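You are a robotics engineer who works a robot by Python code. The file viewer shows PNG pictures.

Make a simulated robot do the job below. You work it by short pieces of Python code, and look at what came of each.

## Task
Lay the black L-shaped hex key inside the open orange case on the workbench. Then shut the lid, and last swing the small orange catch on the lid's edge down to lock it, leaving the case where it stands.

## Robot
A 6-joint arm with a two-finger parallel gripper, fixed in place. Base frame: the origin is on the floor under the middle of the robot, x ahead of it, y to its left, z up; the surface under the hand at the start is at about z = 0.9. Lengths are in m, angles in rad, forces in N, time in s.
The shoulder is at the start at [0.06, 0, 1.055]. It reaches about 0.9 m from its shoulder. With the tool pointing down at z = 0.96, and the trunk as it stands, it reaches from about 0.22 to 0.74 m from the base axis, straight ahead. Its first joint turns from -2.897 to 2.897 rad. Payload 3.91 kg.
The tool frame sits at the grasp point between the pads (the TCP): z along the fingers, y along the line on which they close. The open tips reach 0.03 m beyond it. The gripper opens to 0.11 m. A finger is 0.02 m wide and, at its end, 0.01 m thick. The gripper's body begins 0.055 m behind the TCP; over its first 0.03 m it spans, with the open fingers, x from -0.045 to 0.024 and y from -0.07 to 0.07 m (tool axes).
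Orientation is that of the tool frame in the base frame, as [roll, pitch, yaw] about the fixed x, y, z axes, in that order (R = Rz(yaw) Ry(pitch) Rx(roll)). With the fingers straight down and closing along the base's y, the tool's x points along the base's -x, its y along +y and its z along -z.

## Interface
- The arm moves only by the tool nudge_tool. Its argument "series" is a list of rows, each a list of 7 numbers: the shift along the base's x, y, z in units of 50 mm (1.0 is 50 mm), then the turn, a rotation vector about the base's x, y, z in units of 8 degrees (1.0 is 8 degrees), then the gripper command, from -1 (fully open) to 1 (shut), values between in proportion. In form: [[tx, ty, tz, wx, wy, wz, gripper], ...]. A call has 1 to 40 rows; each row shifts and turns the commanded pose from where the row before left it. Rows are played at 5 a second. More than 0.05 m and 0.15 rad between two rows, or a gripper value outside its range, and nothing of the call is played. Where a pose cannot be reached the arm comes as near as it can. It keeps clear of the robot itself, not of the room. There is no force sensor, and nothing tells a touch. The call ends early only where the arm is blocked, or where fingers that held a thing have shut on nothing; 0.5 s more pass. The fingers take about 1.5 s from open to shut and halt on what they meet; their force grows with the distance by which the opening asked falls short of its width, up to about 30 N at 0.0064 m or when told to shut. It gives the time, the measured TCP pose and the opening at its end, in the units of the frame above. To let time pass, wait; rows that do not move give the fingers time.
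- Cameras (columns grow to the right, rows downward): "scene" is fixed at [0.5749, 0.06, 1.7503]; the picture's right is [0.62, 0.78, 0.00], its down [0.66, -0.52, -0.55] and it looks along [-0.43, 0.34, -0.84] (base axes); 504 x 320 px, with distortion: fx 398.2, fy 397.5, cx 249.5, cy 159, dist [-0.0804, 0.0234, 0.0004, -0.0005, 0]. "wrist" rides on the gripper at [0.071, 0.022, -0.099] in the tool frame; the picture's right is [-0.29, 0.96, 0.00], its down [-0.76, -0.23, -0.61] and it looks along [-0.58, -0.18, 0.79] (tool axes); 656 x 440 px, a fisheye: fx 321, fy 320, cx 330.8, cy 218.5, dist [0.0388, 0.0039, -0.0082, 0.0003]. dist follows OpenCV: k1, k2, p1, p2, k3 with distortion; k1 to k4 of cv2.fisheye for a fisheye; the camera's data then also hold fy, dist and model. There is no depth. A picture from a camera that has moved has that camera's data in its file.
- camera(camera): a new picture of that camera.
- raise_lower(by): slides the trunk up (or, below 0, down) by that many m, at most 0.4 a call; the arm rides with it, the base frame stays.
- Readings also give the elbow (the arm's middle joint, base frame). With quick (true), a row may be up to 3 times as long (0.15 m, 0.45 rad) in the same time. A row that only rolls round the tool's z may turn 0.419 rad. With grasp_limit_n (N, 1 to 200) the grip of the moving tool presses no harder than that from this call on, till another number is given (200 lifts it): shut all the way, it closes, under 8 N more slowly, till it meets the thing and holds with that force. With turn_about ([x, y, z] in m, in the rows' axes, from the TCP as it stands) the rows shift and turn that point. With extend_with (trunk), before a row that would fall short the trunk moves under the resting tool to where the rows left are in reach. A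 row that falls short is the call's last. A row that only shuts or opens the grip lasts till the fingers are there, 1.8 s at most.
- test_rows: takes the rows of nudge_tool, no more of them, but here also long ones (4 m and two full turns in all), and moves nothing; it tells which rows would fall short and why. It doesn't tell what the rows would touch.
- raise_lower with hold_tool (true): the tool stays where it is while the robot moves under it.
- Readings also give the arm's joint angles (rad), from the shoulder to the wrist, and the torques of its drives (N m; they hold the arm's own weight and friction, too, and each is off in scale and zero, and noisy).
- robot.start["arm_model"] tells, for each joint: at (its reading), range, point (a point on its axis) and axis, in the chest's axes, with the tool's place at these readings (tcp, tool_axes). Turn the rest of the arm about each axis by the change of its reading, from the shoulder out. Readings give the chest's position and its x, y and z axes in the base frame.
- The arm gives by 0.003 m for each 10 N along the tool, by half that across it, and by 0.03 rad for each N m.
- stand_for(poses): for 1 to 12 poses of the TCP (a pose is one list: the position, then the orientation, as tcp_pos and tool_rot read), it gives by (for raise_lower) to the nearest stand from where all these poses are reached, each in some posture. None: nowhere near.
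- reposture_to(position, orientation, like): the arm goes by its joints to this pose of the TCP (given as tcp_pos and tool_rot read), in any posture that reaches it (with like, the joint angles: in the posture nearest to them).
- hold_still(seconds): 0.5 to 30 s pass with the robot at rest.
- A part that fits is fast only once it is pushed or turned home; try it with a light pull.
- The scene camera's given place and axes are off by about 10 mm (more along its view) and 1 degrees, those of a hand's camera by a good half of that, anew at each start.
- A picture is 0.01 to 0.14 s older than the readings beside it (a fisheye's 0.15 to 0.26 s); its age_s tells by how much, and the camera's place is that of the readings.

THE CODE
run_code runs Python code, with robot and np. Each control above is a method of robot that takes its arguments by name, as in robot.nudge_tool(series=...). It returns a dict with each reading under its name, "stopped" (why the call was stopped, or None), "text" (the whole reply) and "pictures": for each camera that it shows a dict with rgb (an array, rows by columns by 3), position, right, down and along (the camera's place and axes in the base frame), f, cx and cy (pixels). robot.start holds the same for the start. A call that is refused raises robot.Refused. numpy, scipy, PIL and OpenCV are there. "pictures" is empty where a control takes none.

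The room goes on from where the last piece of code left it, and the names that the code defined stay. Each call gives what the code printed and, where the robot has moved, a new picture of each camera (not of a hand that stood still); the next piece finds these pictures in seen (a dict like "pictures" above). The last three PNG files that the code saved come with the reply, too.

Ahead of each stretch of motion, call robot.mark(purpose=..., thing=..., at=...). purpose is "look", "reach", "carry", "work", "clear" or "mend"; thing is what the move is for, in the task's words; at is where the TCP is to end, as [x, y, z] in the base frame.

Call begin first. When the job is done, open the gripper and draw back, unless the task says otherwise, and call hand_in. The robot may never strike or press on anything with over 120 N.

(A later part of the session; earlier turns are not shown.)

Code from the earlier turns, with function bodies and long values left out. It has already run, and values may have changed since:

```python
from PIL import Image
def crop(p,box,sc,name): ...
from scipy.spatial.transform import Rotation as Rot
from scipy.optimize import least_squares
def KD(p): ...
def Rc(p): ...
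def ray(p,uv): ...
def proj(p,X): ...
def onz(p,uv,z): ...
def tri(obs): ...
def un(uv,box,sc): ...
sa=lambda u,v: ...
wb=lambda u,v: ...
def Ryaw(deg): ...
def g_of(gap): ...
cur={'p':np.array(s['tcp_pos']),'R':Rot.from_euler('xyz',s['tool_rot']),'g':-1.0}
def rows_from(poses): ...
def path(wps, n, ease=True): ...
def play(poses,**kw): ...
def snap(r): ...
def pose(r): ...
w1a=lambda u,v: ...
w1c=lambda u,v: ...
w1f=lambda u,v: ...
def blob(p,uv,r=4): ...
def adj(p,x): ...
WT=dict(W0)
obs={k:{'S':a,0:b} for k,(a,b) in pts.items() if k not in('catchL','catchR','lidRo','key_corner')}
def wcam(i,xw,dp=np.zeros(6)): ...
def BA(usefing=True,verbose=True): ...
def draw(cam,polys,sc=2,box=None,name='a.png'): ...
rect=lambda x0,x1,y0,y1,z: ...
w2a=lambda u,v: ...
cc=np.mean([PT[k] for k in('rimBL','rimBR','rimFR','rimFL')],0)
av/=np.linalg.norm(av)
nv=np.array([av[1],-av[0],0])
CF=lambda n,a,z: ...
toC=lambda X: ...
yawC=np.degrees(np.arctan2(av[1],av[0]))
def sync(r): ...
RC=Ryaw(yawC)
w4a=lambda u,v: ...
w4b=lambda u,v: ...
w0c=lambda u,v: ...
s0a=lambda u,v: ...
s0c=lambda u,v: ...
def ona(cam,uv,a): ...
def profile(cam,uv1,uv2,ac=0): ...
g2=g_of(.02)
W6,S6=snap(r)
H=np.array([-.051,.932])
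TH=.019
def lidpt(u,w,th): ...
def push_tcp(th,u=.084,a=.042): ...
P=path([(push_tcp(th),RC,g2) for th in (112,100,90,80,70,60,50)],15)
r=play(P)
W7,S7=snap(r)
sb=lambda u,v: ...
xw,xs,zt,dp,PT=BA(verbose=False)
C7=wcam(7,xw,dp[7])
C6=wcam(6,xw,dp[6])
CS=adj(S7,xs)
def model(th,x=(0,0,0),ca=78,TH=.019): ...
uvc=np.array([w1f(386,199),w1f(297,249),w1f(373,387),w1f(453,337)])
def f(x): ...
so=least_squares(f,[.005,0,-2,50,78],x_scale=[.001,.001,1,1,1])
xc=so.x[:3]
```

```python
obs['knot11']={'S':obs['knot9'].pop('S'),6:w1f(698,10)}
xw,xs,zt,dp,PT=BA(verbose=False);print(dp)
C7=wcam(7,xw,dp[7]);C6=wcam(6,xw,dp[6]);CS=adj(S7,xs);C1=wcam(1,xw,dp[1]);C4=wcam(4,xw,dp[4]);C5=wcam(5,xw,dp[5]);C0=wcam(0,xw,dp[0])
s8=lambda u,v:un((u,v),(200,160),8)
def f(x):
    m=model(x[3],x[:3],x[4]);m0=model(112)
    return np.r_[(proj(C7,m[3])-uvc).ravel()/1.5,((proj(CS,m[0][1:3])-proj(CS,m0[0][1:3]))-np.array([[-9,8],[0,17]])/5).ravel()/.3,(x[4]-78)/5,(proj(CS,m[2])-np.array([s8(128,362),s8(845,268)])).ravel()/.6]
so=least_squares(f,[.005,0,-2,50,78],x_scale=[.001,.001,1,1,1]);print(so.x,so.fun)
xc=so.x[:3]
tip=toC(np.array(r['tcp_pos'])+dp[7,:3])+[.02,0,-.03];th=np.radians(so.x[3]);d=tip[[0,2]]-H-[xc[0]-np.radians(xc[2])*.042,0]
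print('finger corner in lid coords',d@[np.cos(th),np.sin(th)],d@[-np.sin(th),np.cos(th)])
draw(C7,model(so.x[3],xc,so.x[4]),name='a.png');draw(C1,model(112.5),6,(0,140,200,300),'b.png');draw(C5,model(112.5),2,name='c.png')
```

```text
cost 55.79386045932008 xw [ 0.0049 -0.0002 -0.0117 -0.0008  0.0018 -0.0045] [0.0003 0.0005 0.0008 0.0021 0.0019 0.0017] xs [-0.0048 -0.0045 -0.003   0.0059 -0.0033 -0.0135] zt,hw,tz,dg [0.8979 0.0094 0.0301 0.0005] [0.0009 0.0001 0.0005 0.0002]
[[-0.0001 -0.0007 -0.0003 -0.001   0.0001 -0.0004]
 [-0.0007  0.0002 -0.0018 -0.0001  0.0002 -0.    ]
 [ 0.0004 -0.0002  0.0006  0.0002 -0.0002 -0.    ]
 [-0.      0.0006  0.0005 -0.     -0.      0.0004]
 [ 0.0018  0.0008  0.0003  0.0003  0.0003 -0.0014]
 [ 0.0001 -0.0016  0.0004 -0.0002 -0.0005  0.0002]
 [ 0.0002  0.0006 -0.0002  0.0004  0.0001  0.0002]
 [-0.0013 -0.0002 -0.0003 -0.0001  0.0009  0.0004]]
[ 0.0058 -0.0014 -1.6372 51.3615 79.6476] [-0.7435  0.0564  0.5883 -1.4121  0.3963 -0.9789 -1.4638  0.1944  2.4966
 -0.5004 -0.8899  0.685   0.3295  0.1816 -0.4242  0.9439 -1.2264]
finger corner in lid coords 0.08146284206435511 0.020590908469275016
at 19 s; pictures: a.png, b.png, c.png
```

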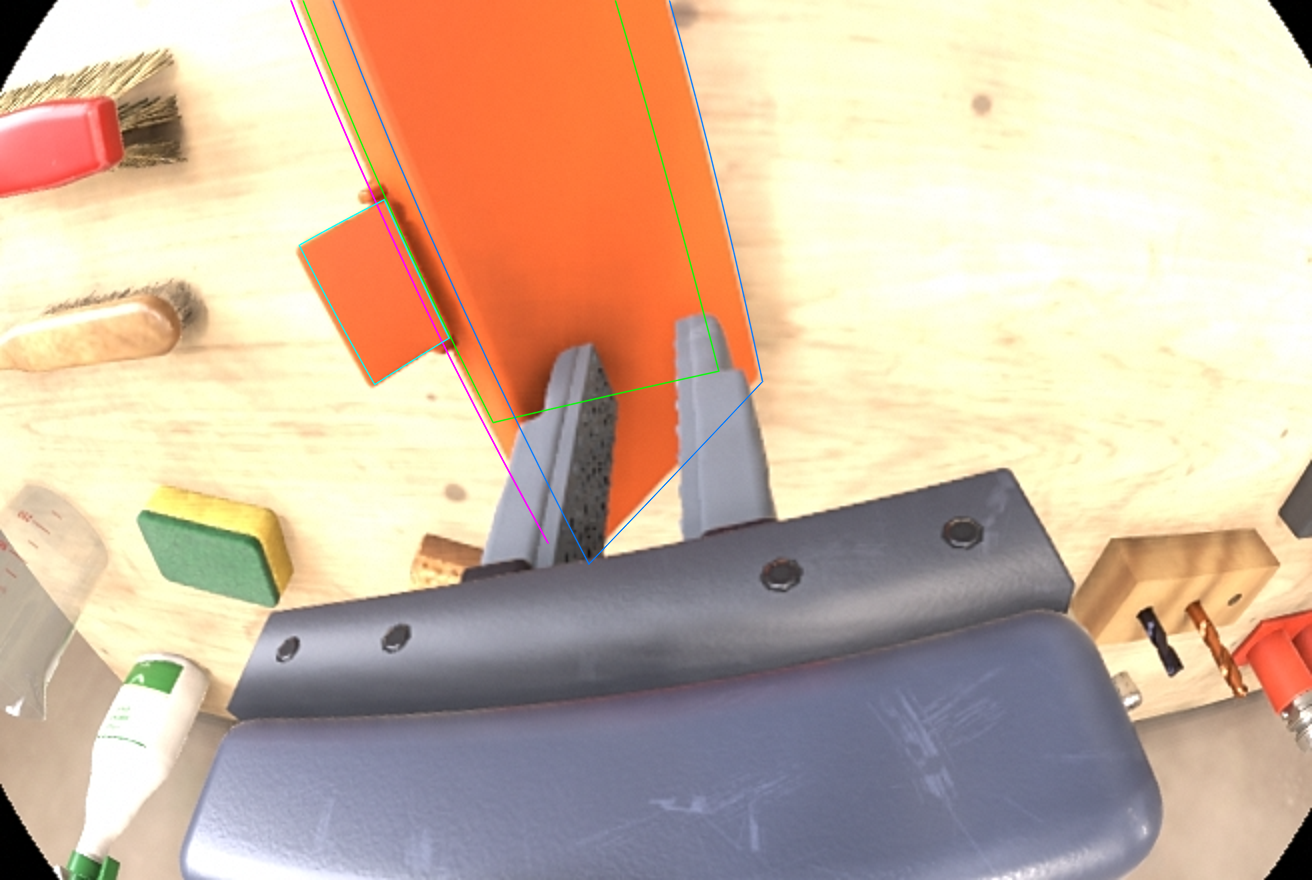

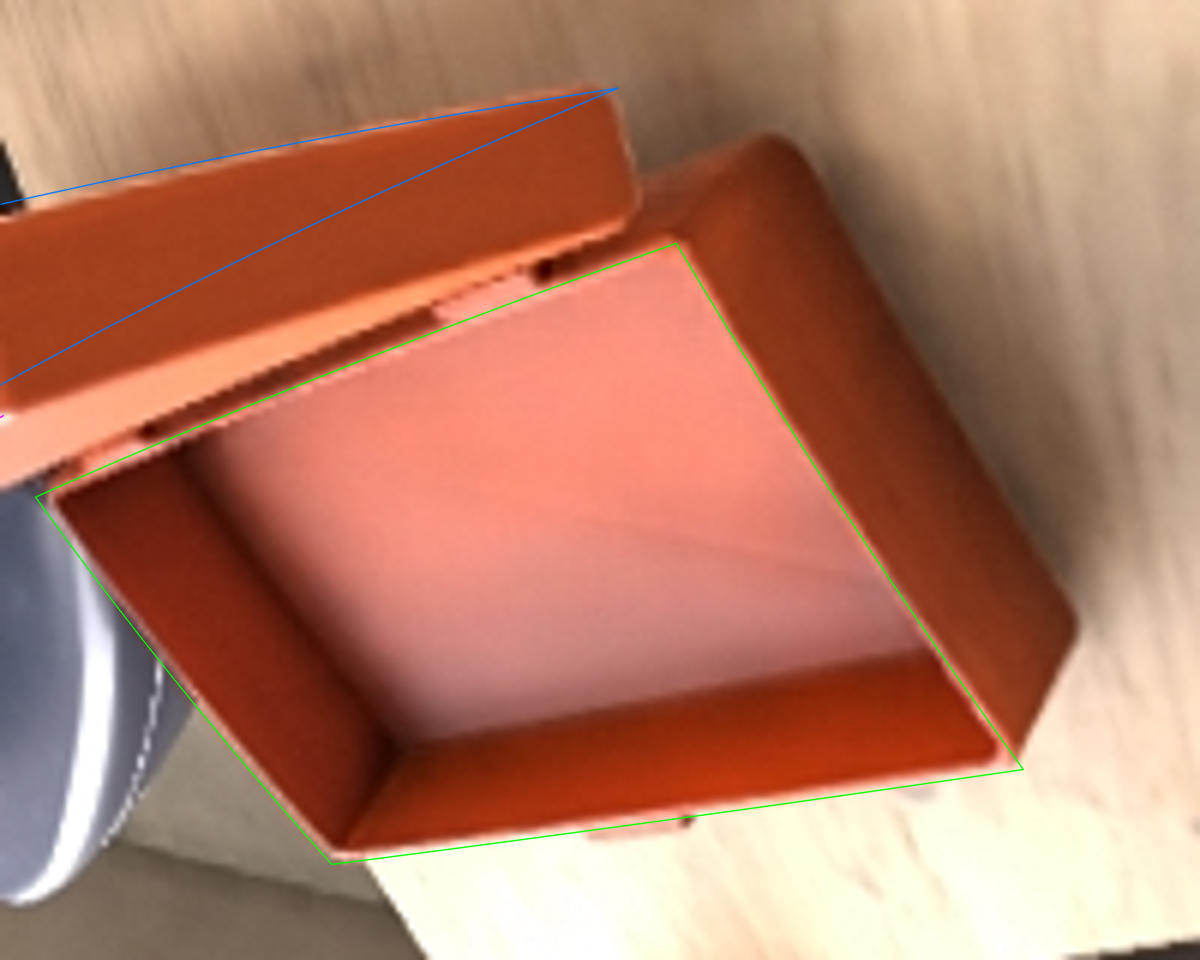

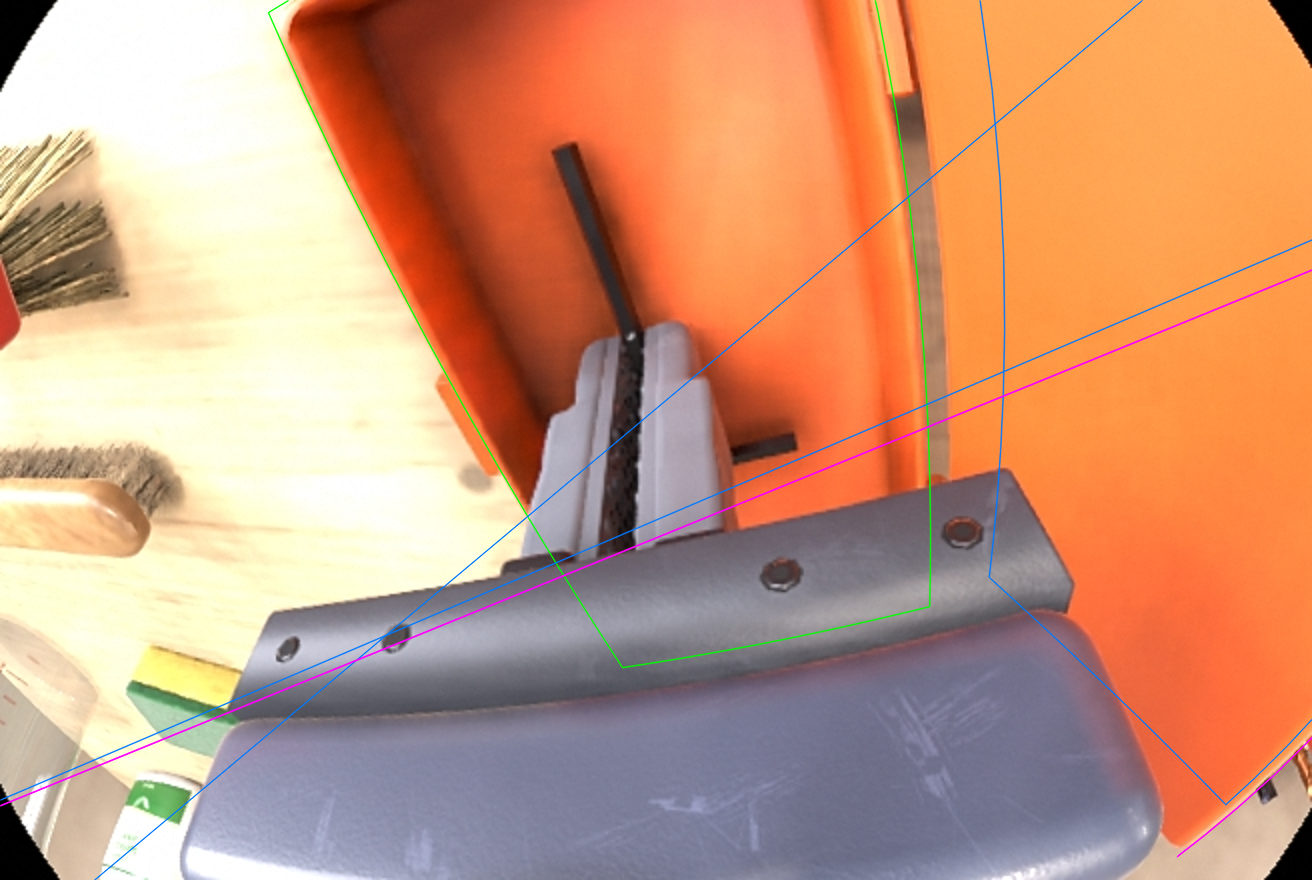

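```python
sync(r)
def push2(th,u,w):
    q=lidpt(u,w,th);return CF(q[0]-.02+.007,.042,q[1]+.03)
P=path([(push2(th,.0815,w),RC,g2) for th,w in ((40,.020),(30,.020),(20,.0195),(10,.019),(0,.0185))],11)
print(np.array([toC(p[0]) for p in P]))
robot.mark(purpose='work',thing='lid of the orange case',at=[float(v) for v in P[-1][0]])
r=play(P)
W8,S8=snap(r)
C8=wcam(8,xw);CS=adj(S8,xs)
crop(W8,(0,0,656,440),2,'a.png');crop(S8,(200,160,320,255),8,'b.png');draw(C8,model(0,xc),name='c.png')
```

```text
[[-0.0259  0.043   1.0374]
 [-0.0204  0.0424  1.034 ]
 [-0.0137  0.042   1.0292]
 [-0.0073  0.042   1.0239]
 [-0.0015  0.042   1.018 ]
 [ 0.0037  0.042   1.0115]
 [ 0.0082  0.042   1.0045]
 [ 0.012   0.042   0.9971]
 [ 0.015   0.042   0.9894]
 [ 0.0169  0.042   0.9832]
 [ 0.0175  0.042   0.9805]]
time_s: 21.3
tcp_pos: [0.2942, 0.3586, 0.9816]
tool_rot: [3.137, 0.001, -2.045]
finger_gap: 0.0197
joint angles: [-0.991, 0.52, 0.0, 1.592, 0.007, 1.03, -0.108]
joint torques: [-0.1, -12.79, 0.28, -5.89, 0.11, -0.42, -0.02]
elbow: [0.1464, 0.1282, 1.3876]
joints allow a turn about the tool's z of: [2.967, -2.793]
trunk travel left (down, up): [-0.495, 0.095]
chest position: [-0.0007, 0.0013, 1.0554]
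chest axes: [[1.0, 0.0, -0.0001], [0.0, 1.0, -0.0011], [0.0001, 0.0011, 1.0]]
stopped None cmd [0.2957 0.3591 0.9805] err [-0.0015 -0.0005  0.0011] [0.003  0.0036 0.0001]
at 21 s; pictures: scene, wrist, a.png, b.png, c.png
```

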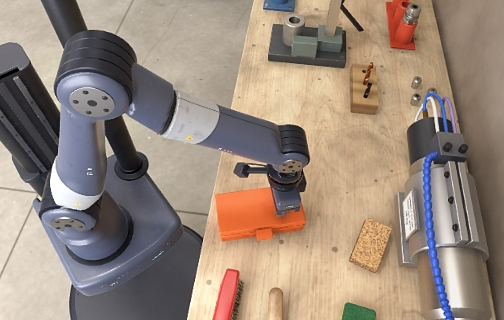

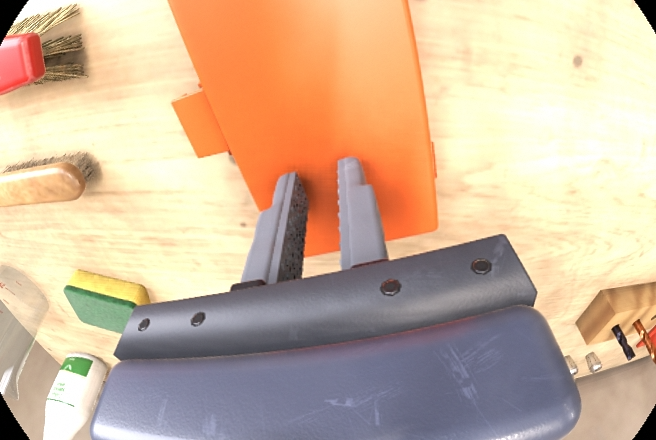

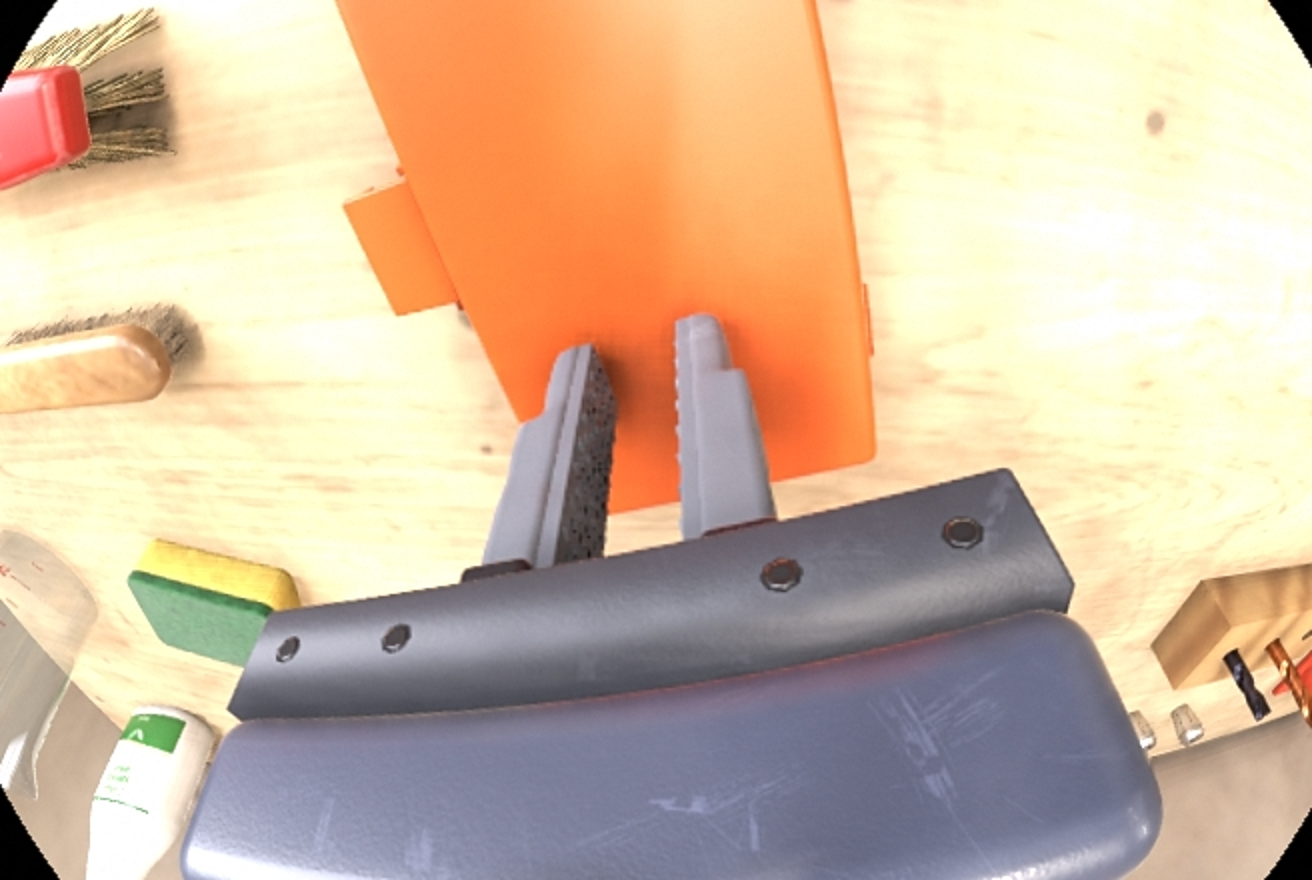

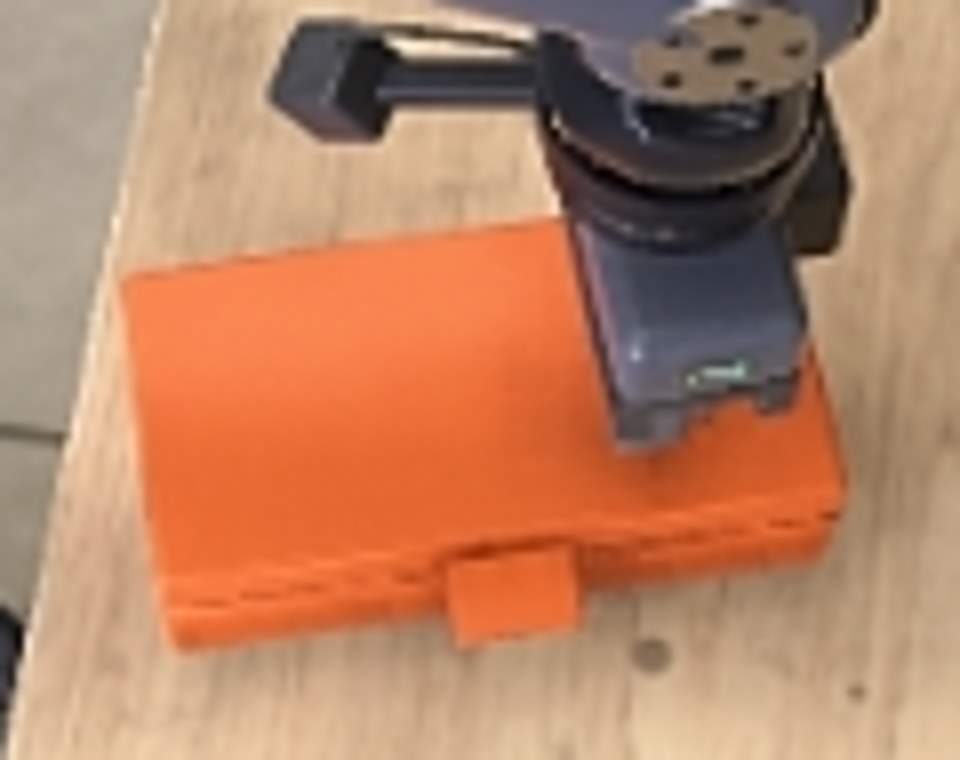

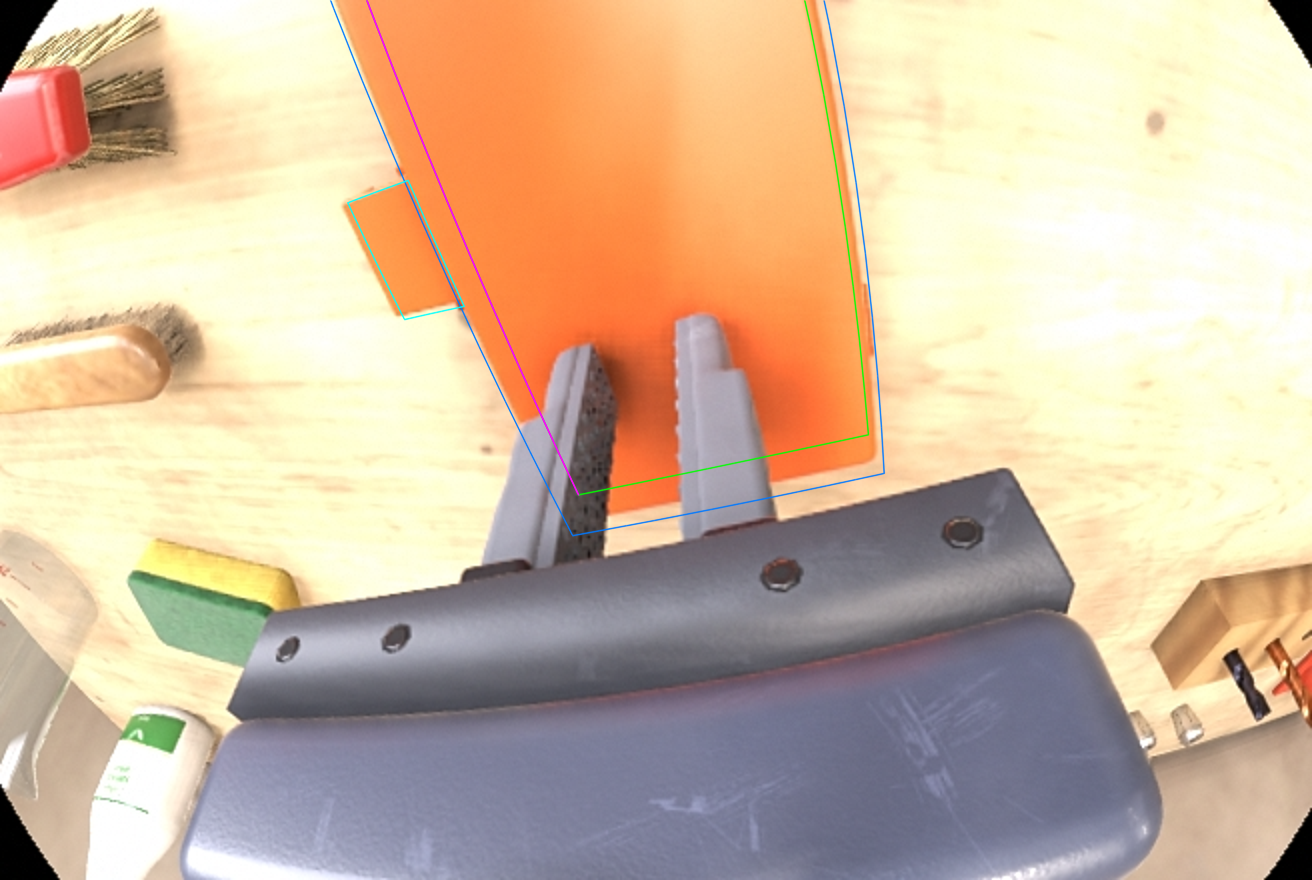

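```python
sync(r)
r=play([(cur['p']+[0,0,-.0015],cur['R'],g2)])
W9,S9=snap(r)
def side(ims,box,sc,name):
    Image.fromarray(np.vstack([np.array(Image.fromarray(i['rgb']).crop(box).resize((int((box[2]-box[0])*sc),int((box[3]-box[1])*sc)),Image.BICUBIC)) for i in ims])).save(name)
side([S8,S9],(212,210,312,248),12,'a.png')
for uv,rr in ((w1f(1155,122),8),(w1f(486,449),4)): print(blob(W8,uv,rr),blob(W9,uv,rr))
```

```text
time_s: 21.7
tcp_pos: [0.2941, 0.3588, 0.9816]
tool_rot: [3.138, 0.001, -2.045]
finger_gap: 0.0196
joint angles: [-0.993, 0.522, 0.0, 1.59, 0.003, 1.031, -0.105]
joint torques: [-0.65, -11.53, 0.21, -5.64, 0.25, -0.76, -0.05]
elbow: [0.1458, 0.1308, 1.3838]
joints allow a turn about the tool's z of: [2.967, -2.793]
trunk travel left (down, up): [-0.495, 0.095]
chest position: [-0.0009, 0.001, 1.0554]
chest axes: [[1.0, 0.0, 0.0001], [0.0, 1.0, -0.0008], [-0.0001, 0.0008, 1.0]]
stopped None cmd [0.2942 0.3586 0.9801] err [-0.0001  0.0002  0.0015] [-0.0005 -0.0009 -0.    ]
(np.float64(577.4121656987408), np.float64(60.715582362032606)) (np.float64(580.6522678391042), np.float64(61.49608118794325))
(np.float64(243.0401329941463), np.float64(224.28975121551483)) (np.float64(243.13866323573075), np.float64(226.24885686570607))
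at 22 s; pictures: scene, wrist, a.png
```

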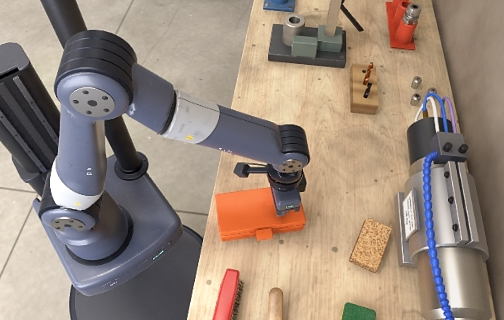

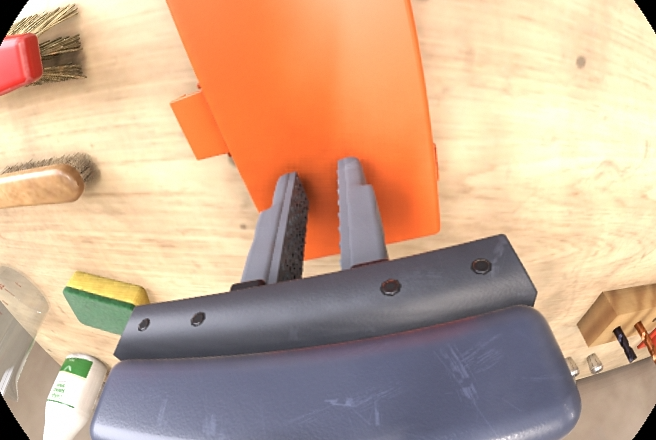

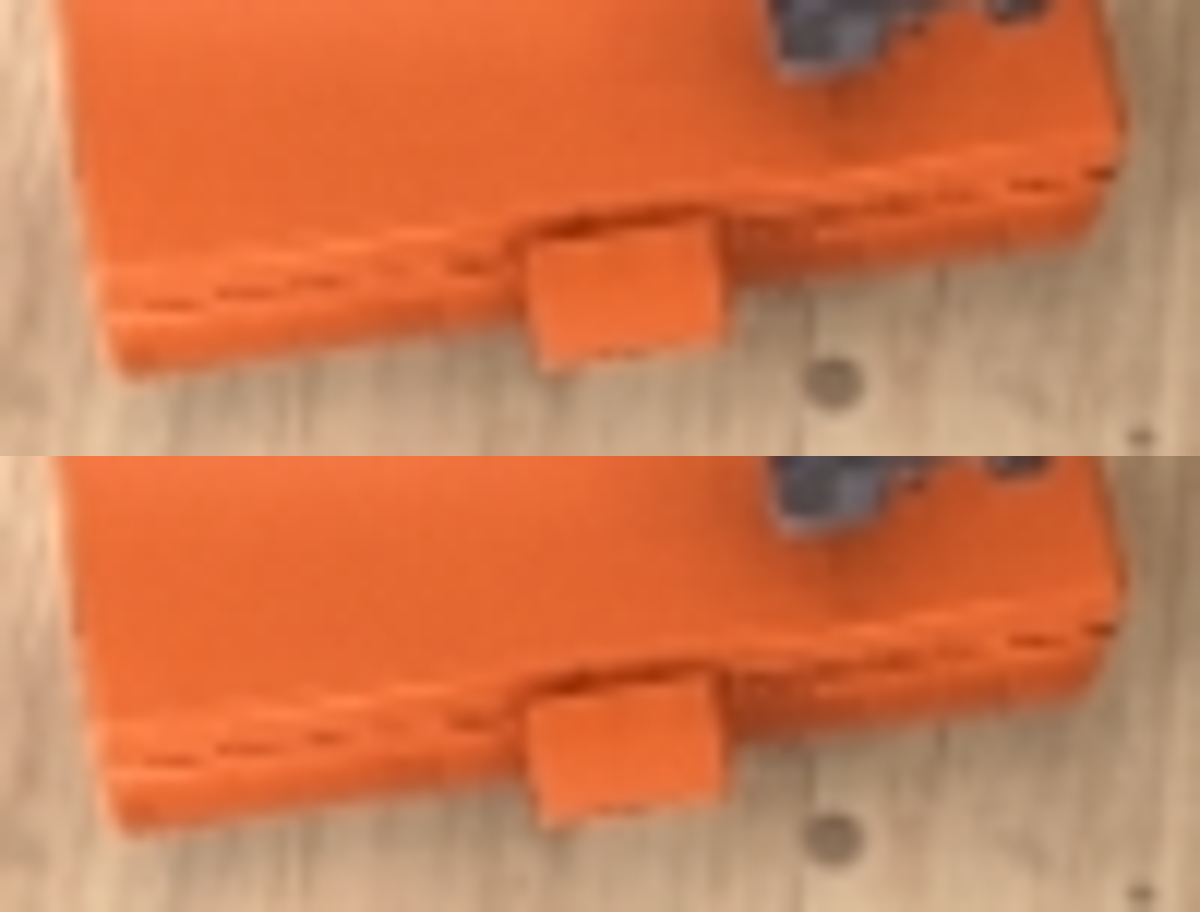

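```python
sync(r)
cc0,av0,nv0=cc.copy(),av.copy(),nv.copy()
cc=CF(xc[0],xc[1],0);Rz=Rot.from_euler('z',xc[2],degrees=True);av=Rz.apply(av);nv=Rz.apply(nv);yawC+=xc[2];RC=Ryaw(yawC)
c0=toC(cur['p']);print(c0)
P=path([(CF(c0[0],c0[1]-.002,.992),RC,g2),(CF(.007,.02,.997),RC,g_of(.075)),(CF(.005,0,.989),RC,-1)],10)
robot.mark(purpose='reach',thing='small orange catch on the lid',at=[float(v) for v in P[-1][0]])
r=play(P)
W10,S10=snap(r)
C10=wcam(10,xw);CS=adj(S10,xs);print(toC(np.array(r['tcp_pos'])))
crop(W10,(0,0,656,440),2,'a.png');crop(S10,(200,160,320,255),8,'b.png');crop(W10,(170,90,490,310),4,'c.png')
```

```text
[0.0093 0.0427 0.9816]
time_s: 24.1
tcp_pos: [0.2701, 0.3251, 0.986]
tool_rot: [-3.137, 0.001, -2.074]
finger_gap: 0.1079
joint angles: [-0.998, 0.417, 0.0, 1.73, -0.003, 0.993, -0.066]
joint torques: [0.49, -13.77, 0.3, -5.82, 0.18, 0.03, -0.13]
elbow: [0.1244, 0.1021, 1.4009]
joints allow a turn about the tool's z of: [2.967, -2.793]
trunk travel left (down, up): [-0.495, 0.095]
chest position: [-0.0006, 0.0013, 1.0552]
chest axes: [[1.0, 0.0, -0.0002], [0.0, 1.0, -0.0012], [0.0002, 0.0012, 1.0]]
stopped None cmd [0.2698 0.3234 0.989 ] err [ 0.0003  0.0017 -0.003 ] [-0.0013 -0.0045 -0.0003]
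[0.0045 0.0016 0.986 ]
at 24 s; pictures: scene, wrist, a.png, b.png, c.png
```

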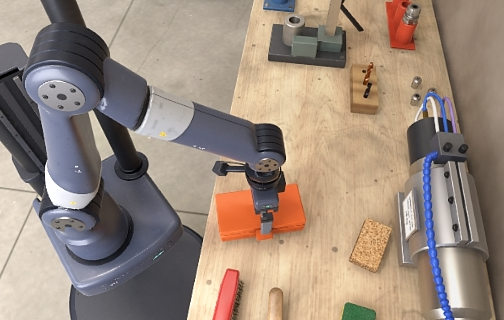

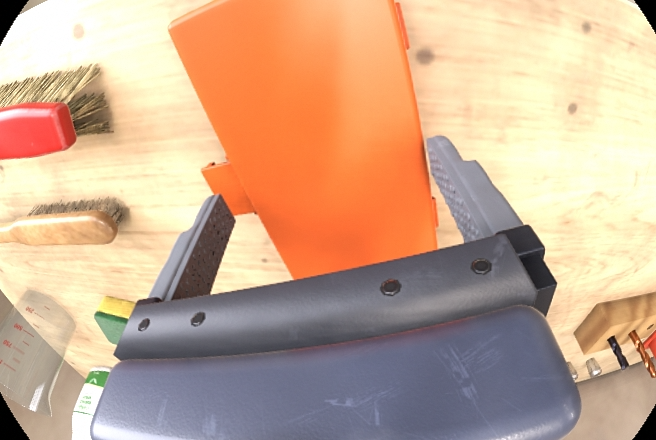

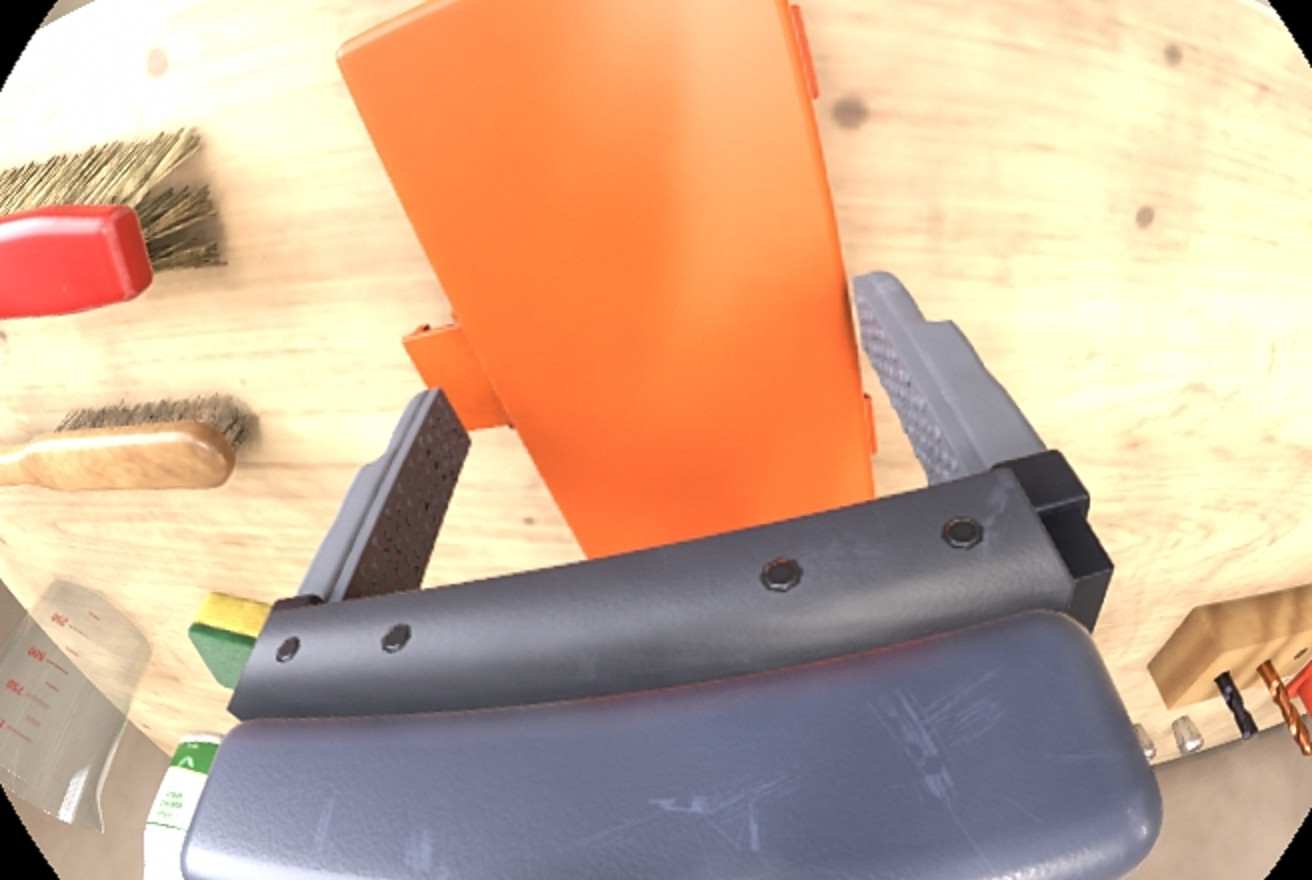

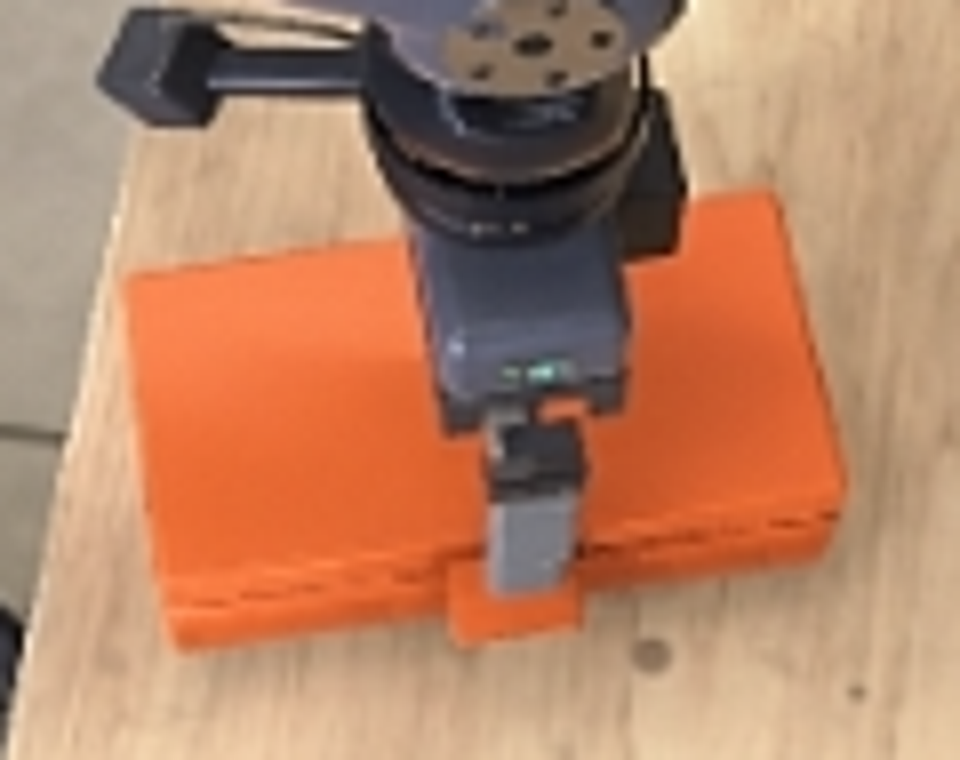

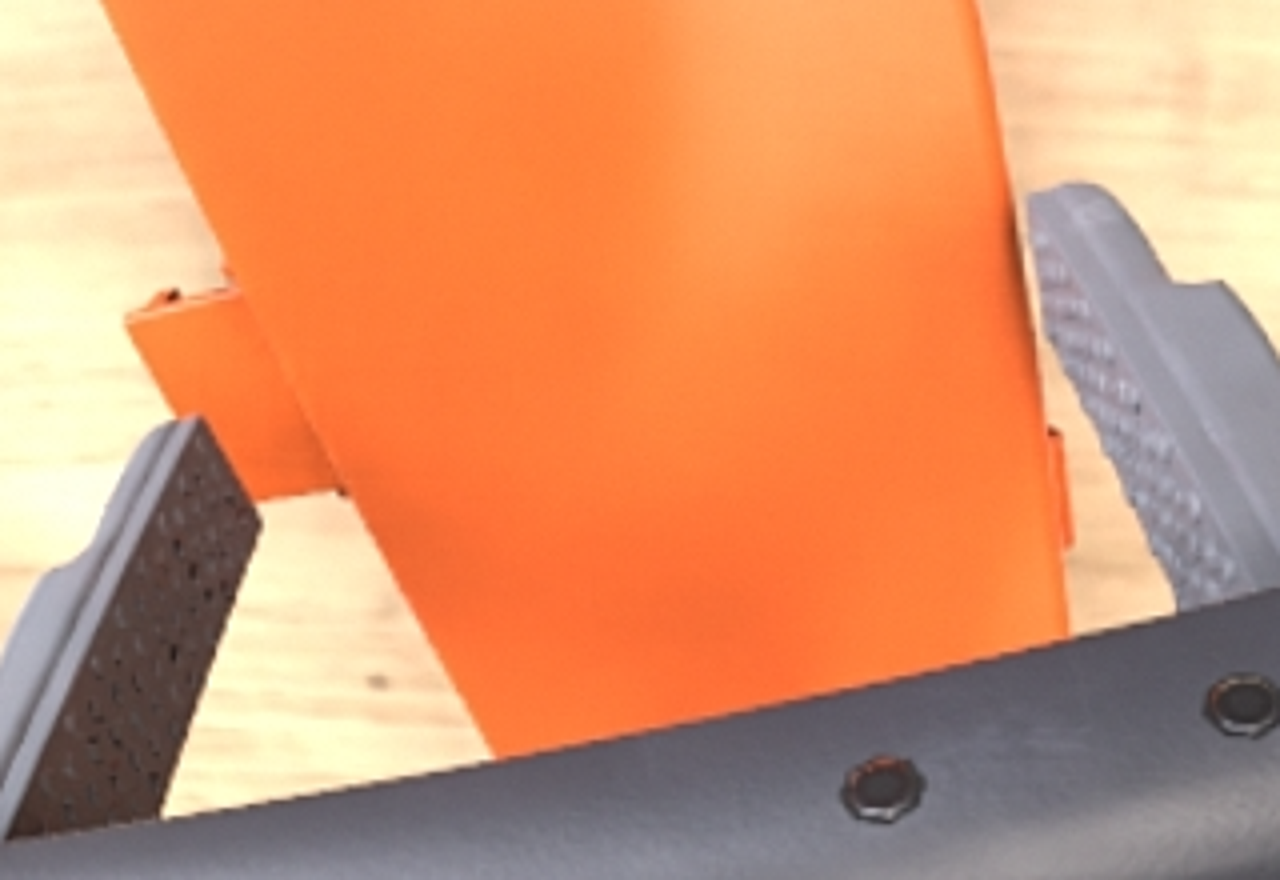

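```python
r10=r;W=seen['wrist'];t=adj(WT,xw)
def edge(W,v,u0,u1):
    b=W['rgb'][v,u0:u1,2].astype(float);m=(b[:3].mean()+b[-3:].mean())/2;i=np.where(np.diff(np.sign(b-m)))[0][0];return u0+i+(m-b[i])/(b[i+1]-b[i])
for v,u0,u1 in [(70,405,418),(100,410,428),(130,415,429),(185,422,438),(235,428,445)]:
    print('back',onz(t,(edge(W,v,u0,u1),v),.036))
for v,u0,u1 in [(50,165,190),(100,190,215),(145,208,232),(230,255,278),(265,275,298)]:
    print('front',onz(t,(edge(W,v,u0,u1),v),.036))
w10=lambda u,v:un((u,v),(170,90),4)
print('catch tip',onz(t,w10(124,322),.048),'root',onz(t,w10(240,290),.043),onz(t,w10(337,490),.043),'knuckle',onz(t,w10(1072,540),.054))
print('tips',onz(t,w10(1028,195),.03),onz(t,w10(200,415),.03))
```

```text
back [0.042  0.0537 0.036 ]
back [0.0273 0.0538 0.036 ]
back [0.0116 0.0536 0.036 ]
back [-0.0212  0.0539  0.036 ]
back [-0.0582  0.0537  0.036 ]
front [ 0.0845 -0.0433  0.036 ]
front [ 0.0581 -0.0434  0.036 ]
front [ 0.0326 -0.0434  0.036 ]
front [-0.0251 -0.0431  0.036 ]
front [-0.0558 -0.0428  0.036 ]
catch tip [ 0.0187 -0.0687  0.048 ] root [ 0.0196 -0.047   0.043 ] [-0.0153 -0.048   0.043 ] knuckle [-0.0663  0.0589  0.054 ]
tips [0.0095 0.0545 0.03  ] [ 0.0095 -0.0543  0.03  ]
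at 24 s; pictures: none, as the robot has not moved
```

```python
sync(r);c0=toC(cur['p']);Rk=cur['R']
P=path([(CF(c0[0]-.0012,c0[1]-.001,.984),Rk,-1),(CF(c0[0]-.0012,c0[1]-.0015,.963),Rk,-1)],7)
robot.mark(purpose='work',thing='small orange catch on the lid',at=[float(v) for v in CF(c0[0]-.0012,0,.947)])
r=play(P)
W11,S11=snap(r);print(toC(np.array(r['tcp_pos'])))
crop(W11,(0,0,656,440),2,'a.png');crop(S11,(200,160,320,255),8,'b.png');crop(W11,(170,140,290,260),8,'c.png')
```

```text
time_s: 25.9
tcp_pos: [0.2668, 0.3234, 0.9652]
tool_rot: [-3.134, 0.0, -2.076]
finger_gap: 0.1081
joint angles: [-1.004, 0.452, 0.0, 1.761, -0.009, 0.927, -0.058]
joint torques: [0.06, -12.61, 0.07, -4.51, 0.2, 0.14, -0.07]
elbow: [0.1265, 0.112, 1.395]
joints allow a turn about the tool's z of: [2.967, -2.793]
trunk travel left (down, up): [-0.495, 0.095]
chest position: [-0.0006, 0.0014, 1.055]
chest axes: [[1.0, 0.0, -0.0002], [0.0, 1.0, -0.0012], [0.0002, 0.0012, 1.0]]
stopped None cmd [0.2683 0.3244 0.963 ] err [-0.0015 -0.001   0.0022] [-0.0023 -0.0021 -0.002 ]
[ 0.0024 -0.0014  0.9652]
at 26 s; pictures: scene, wrist, a.png, b.png, c.png
```

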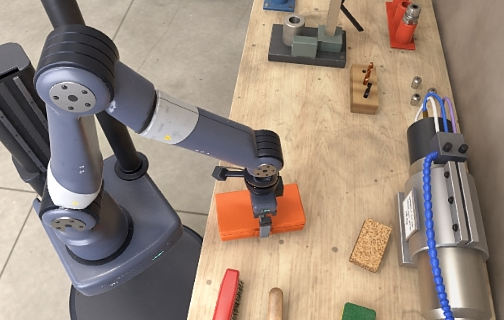

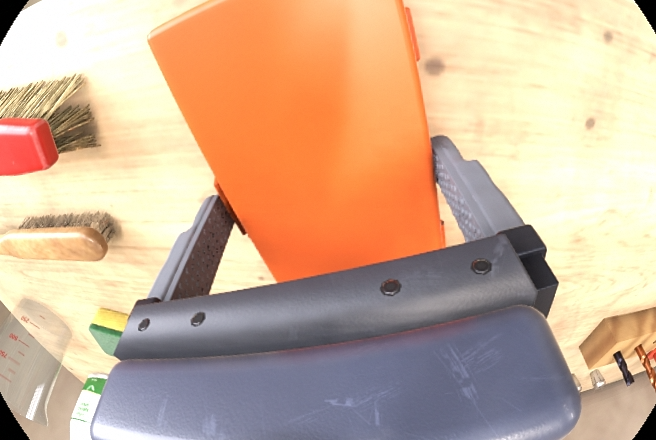

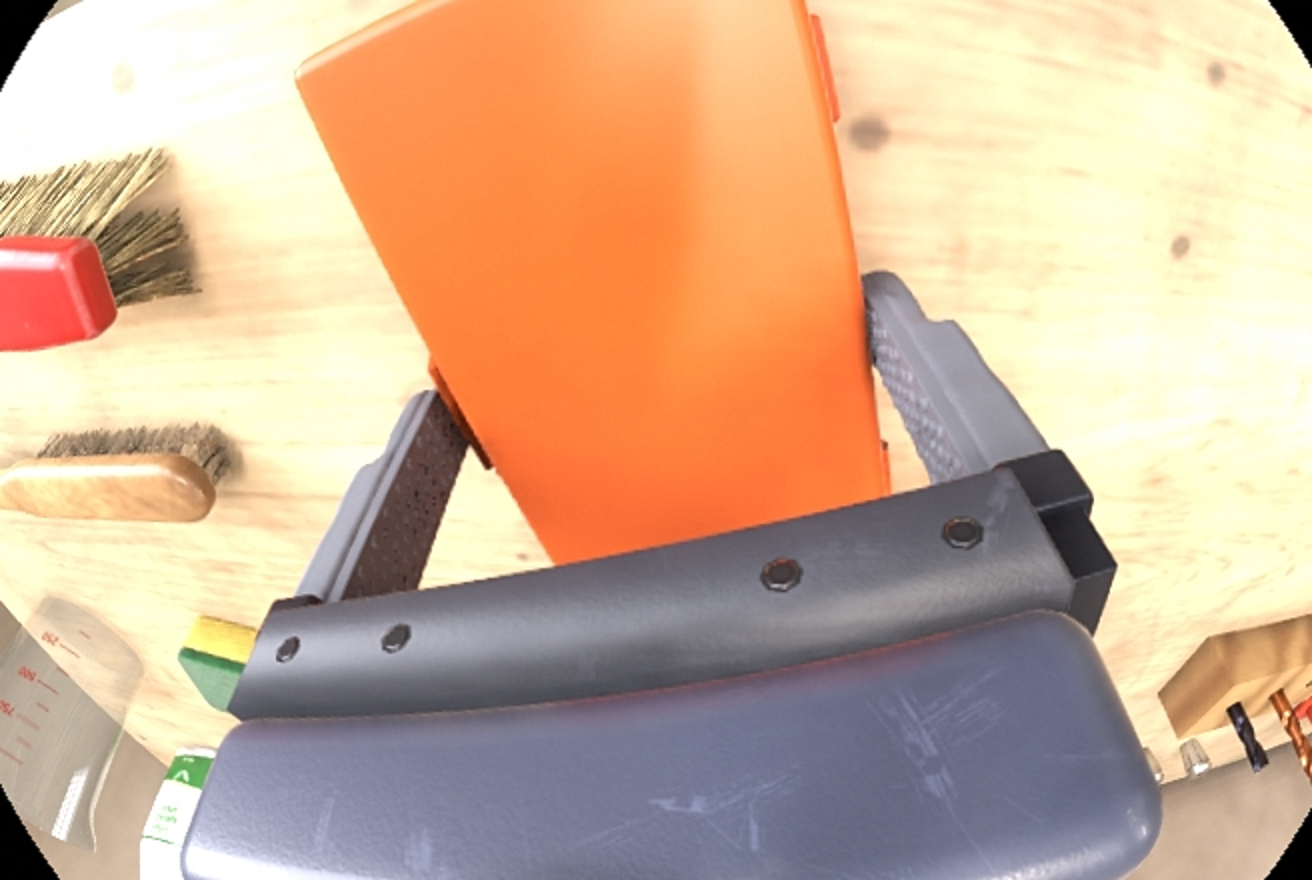

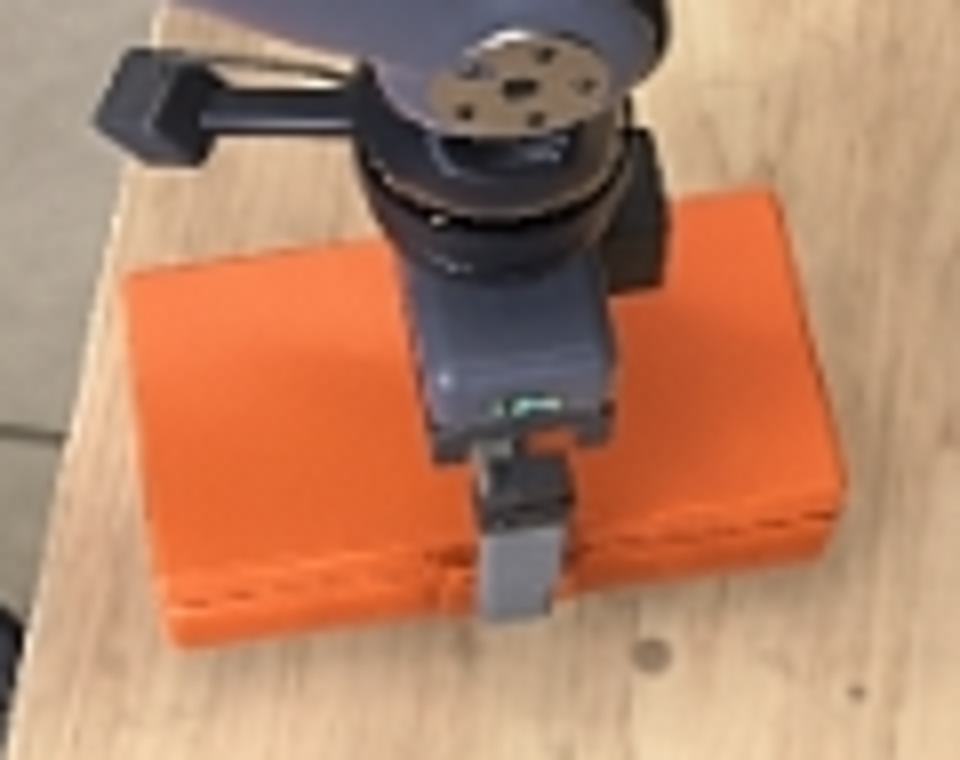

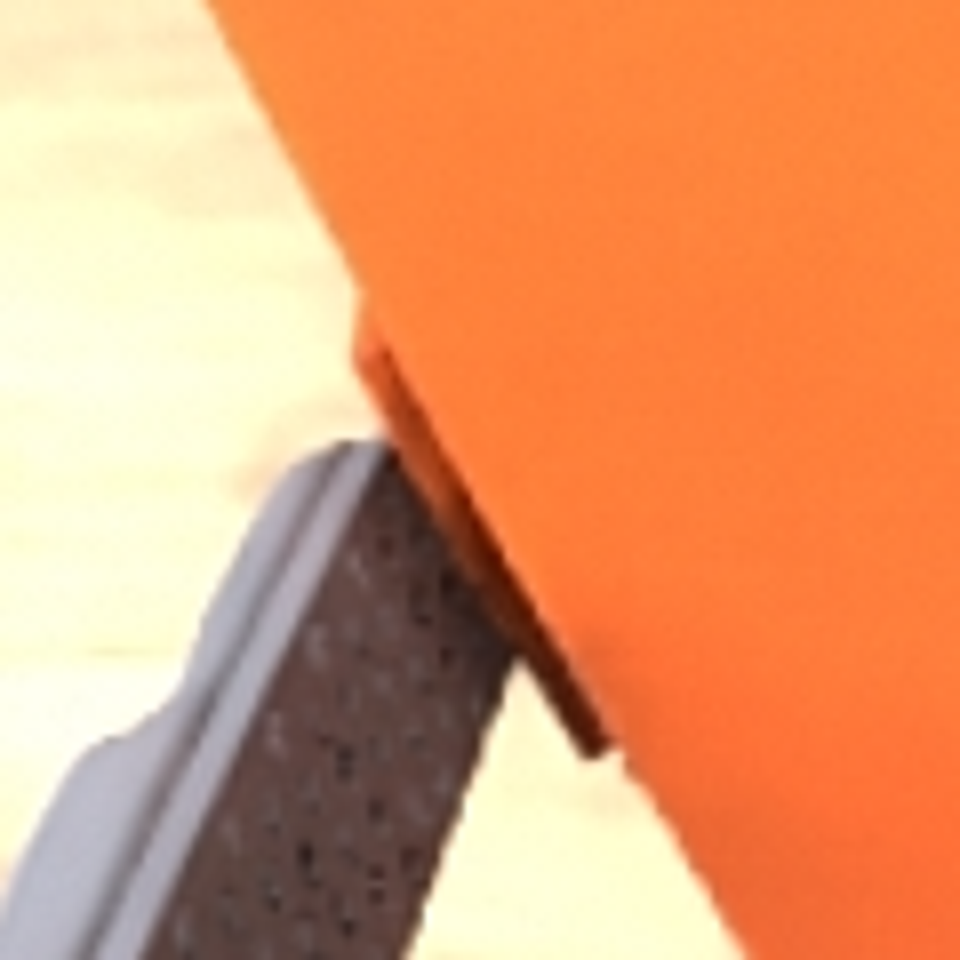

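```python
W=W11;zl=r['tcp_pos'][2]-.9505
for v,u0,u1 in [(70,412,428),(100,418,432),(120,421,436),(205,434,448)]:
    print('back',onz(t,(edge(W,v,u0,u1),v),zl))
for v,u0,u1 in [(50,140,165),(100,165,190),(160,195,220),(245,242,266),(275,262,285)]:
    print('front',onz(t,(edge(W,v,u0,u1),v),zl))
w11=lambda u,v:un((u,v),(170,140),8)
f=lambda z:onz(t,w11(352,358),z[0])[0]-onz(t,w11(590,762),z[0])[0]-.0356
z=least_squares(f,[.03]).x[0];print(onz(t,w11(352,358),z),onz(t,w11(590,762),z))
side([S10,S11],(208,178,312,248),9,'a.png')
```

```text
back [0.0466 0.0527 0.0147]
back [0.0341 0.0527 0.0147]
back [0.0253 0.0528 0.0147]
back [-0.0191  0.0528  0.0147]
front [ 0.0885 -0.0432  0.0147]
front [ 0.0652 -0.0431  0.0147]
front [ 0.0351 -0.0431  0.0147]
front [-0.0176 -0.0429  0.0147]
front [-0.0417 -0.0429  0.0147]
[ 0.0165 -0.0538  0.0282] [-0.0191 -0.0535  0.0282]
at 26 s; pictures: a.png
```

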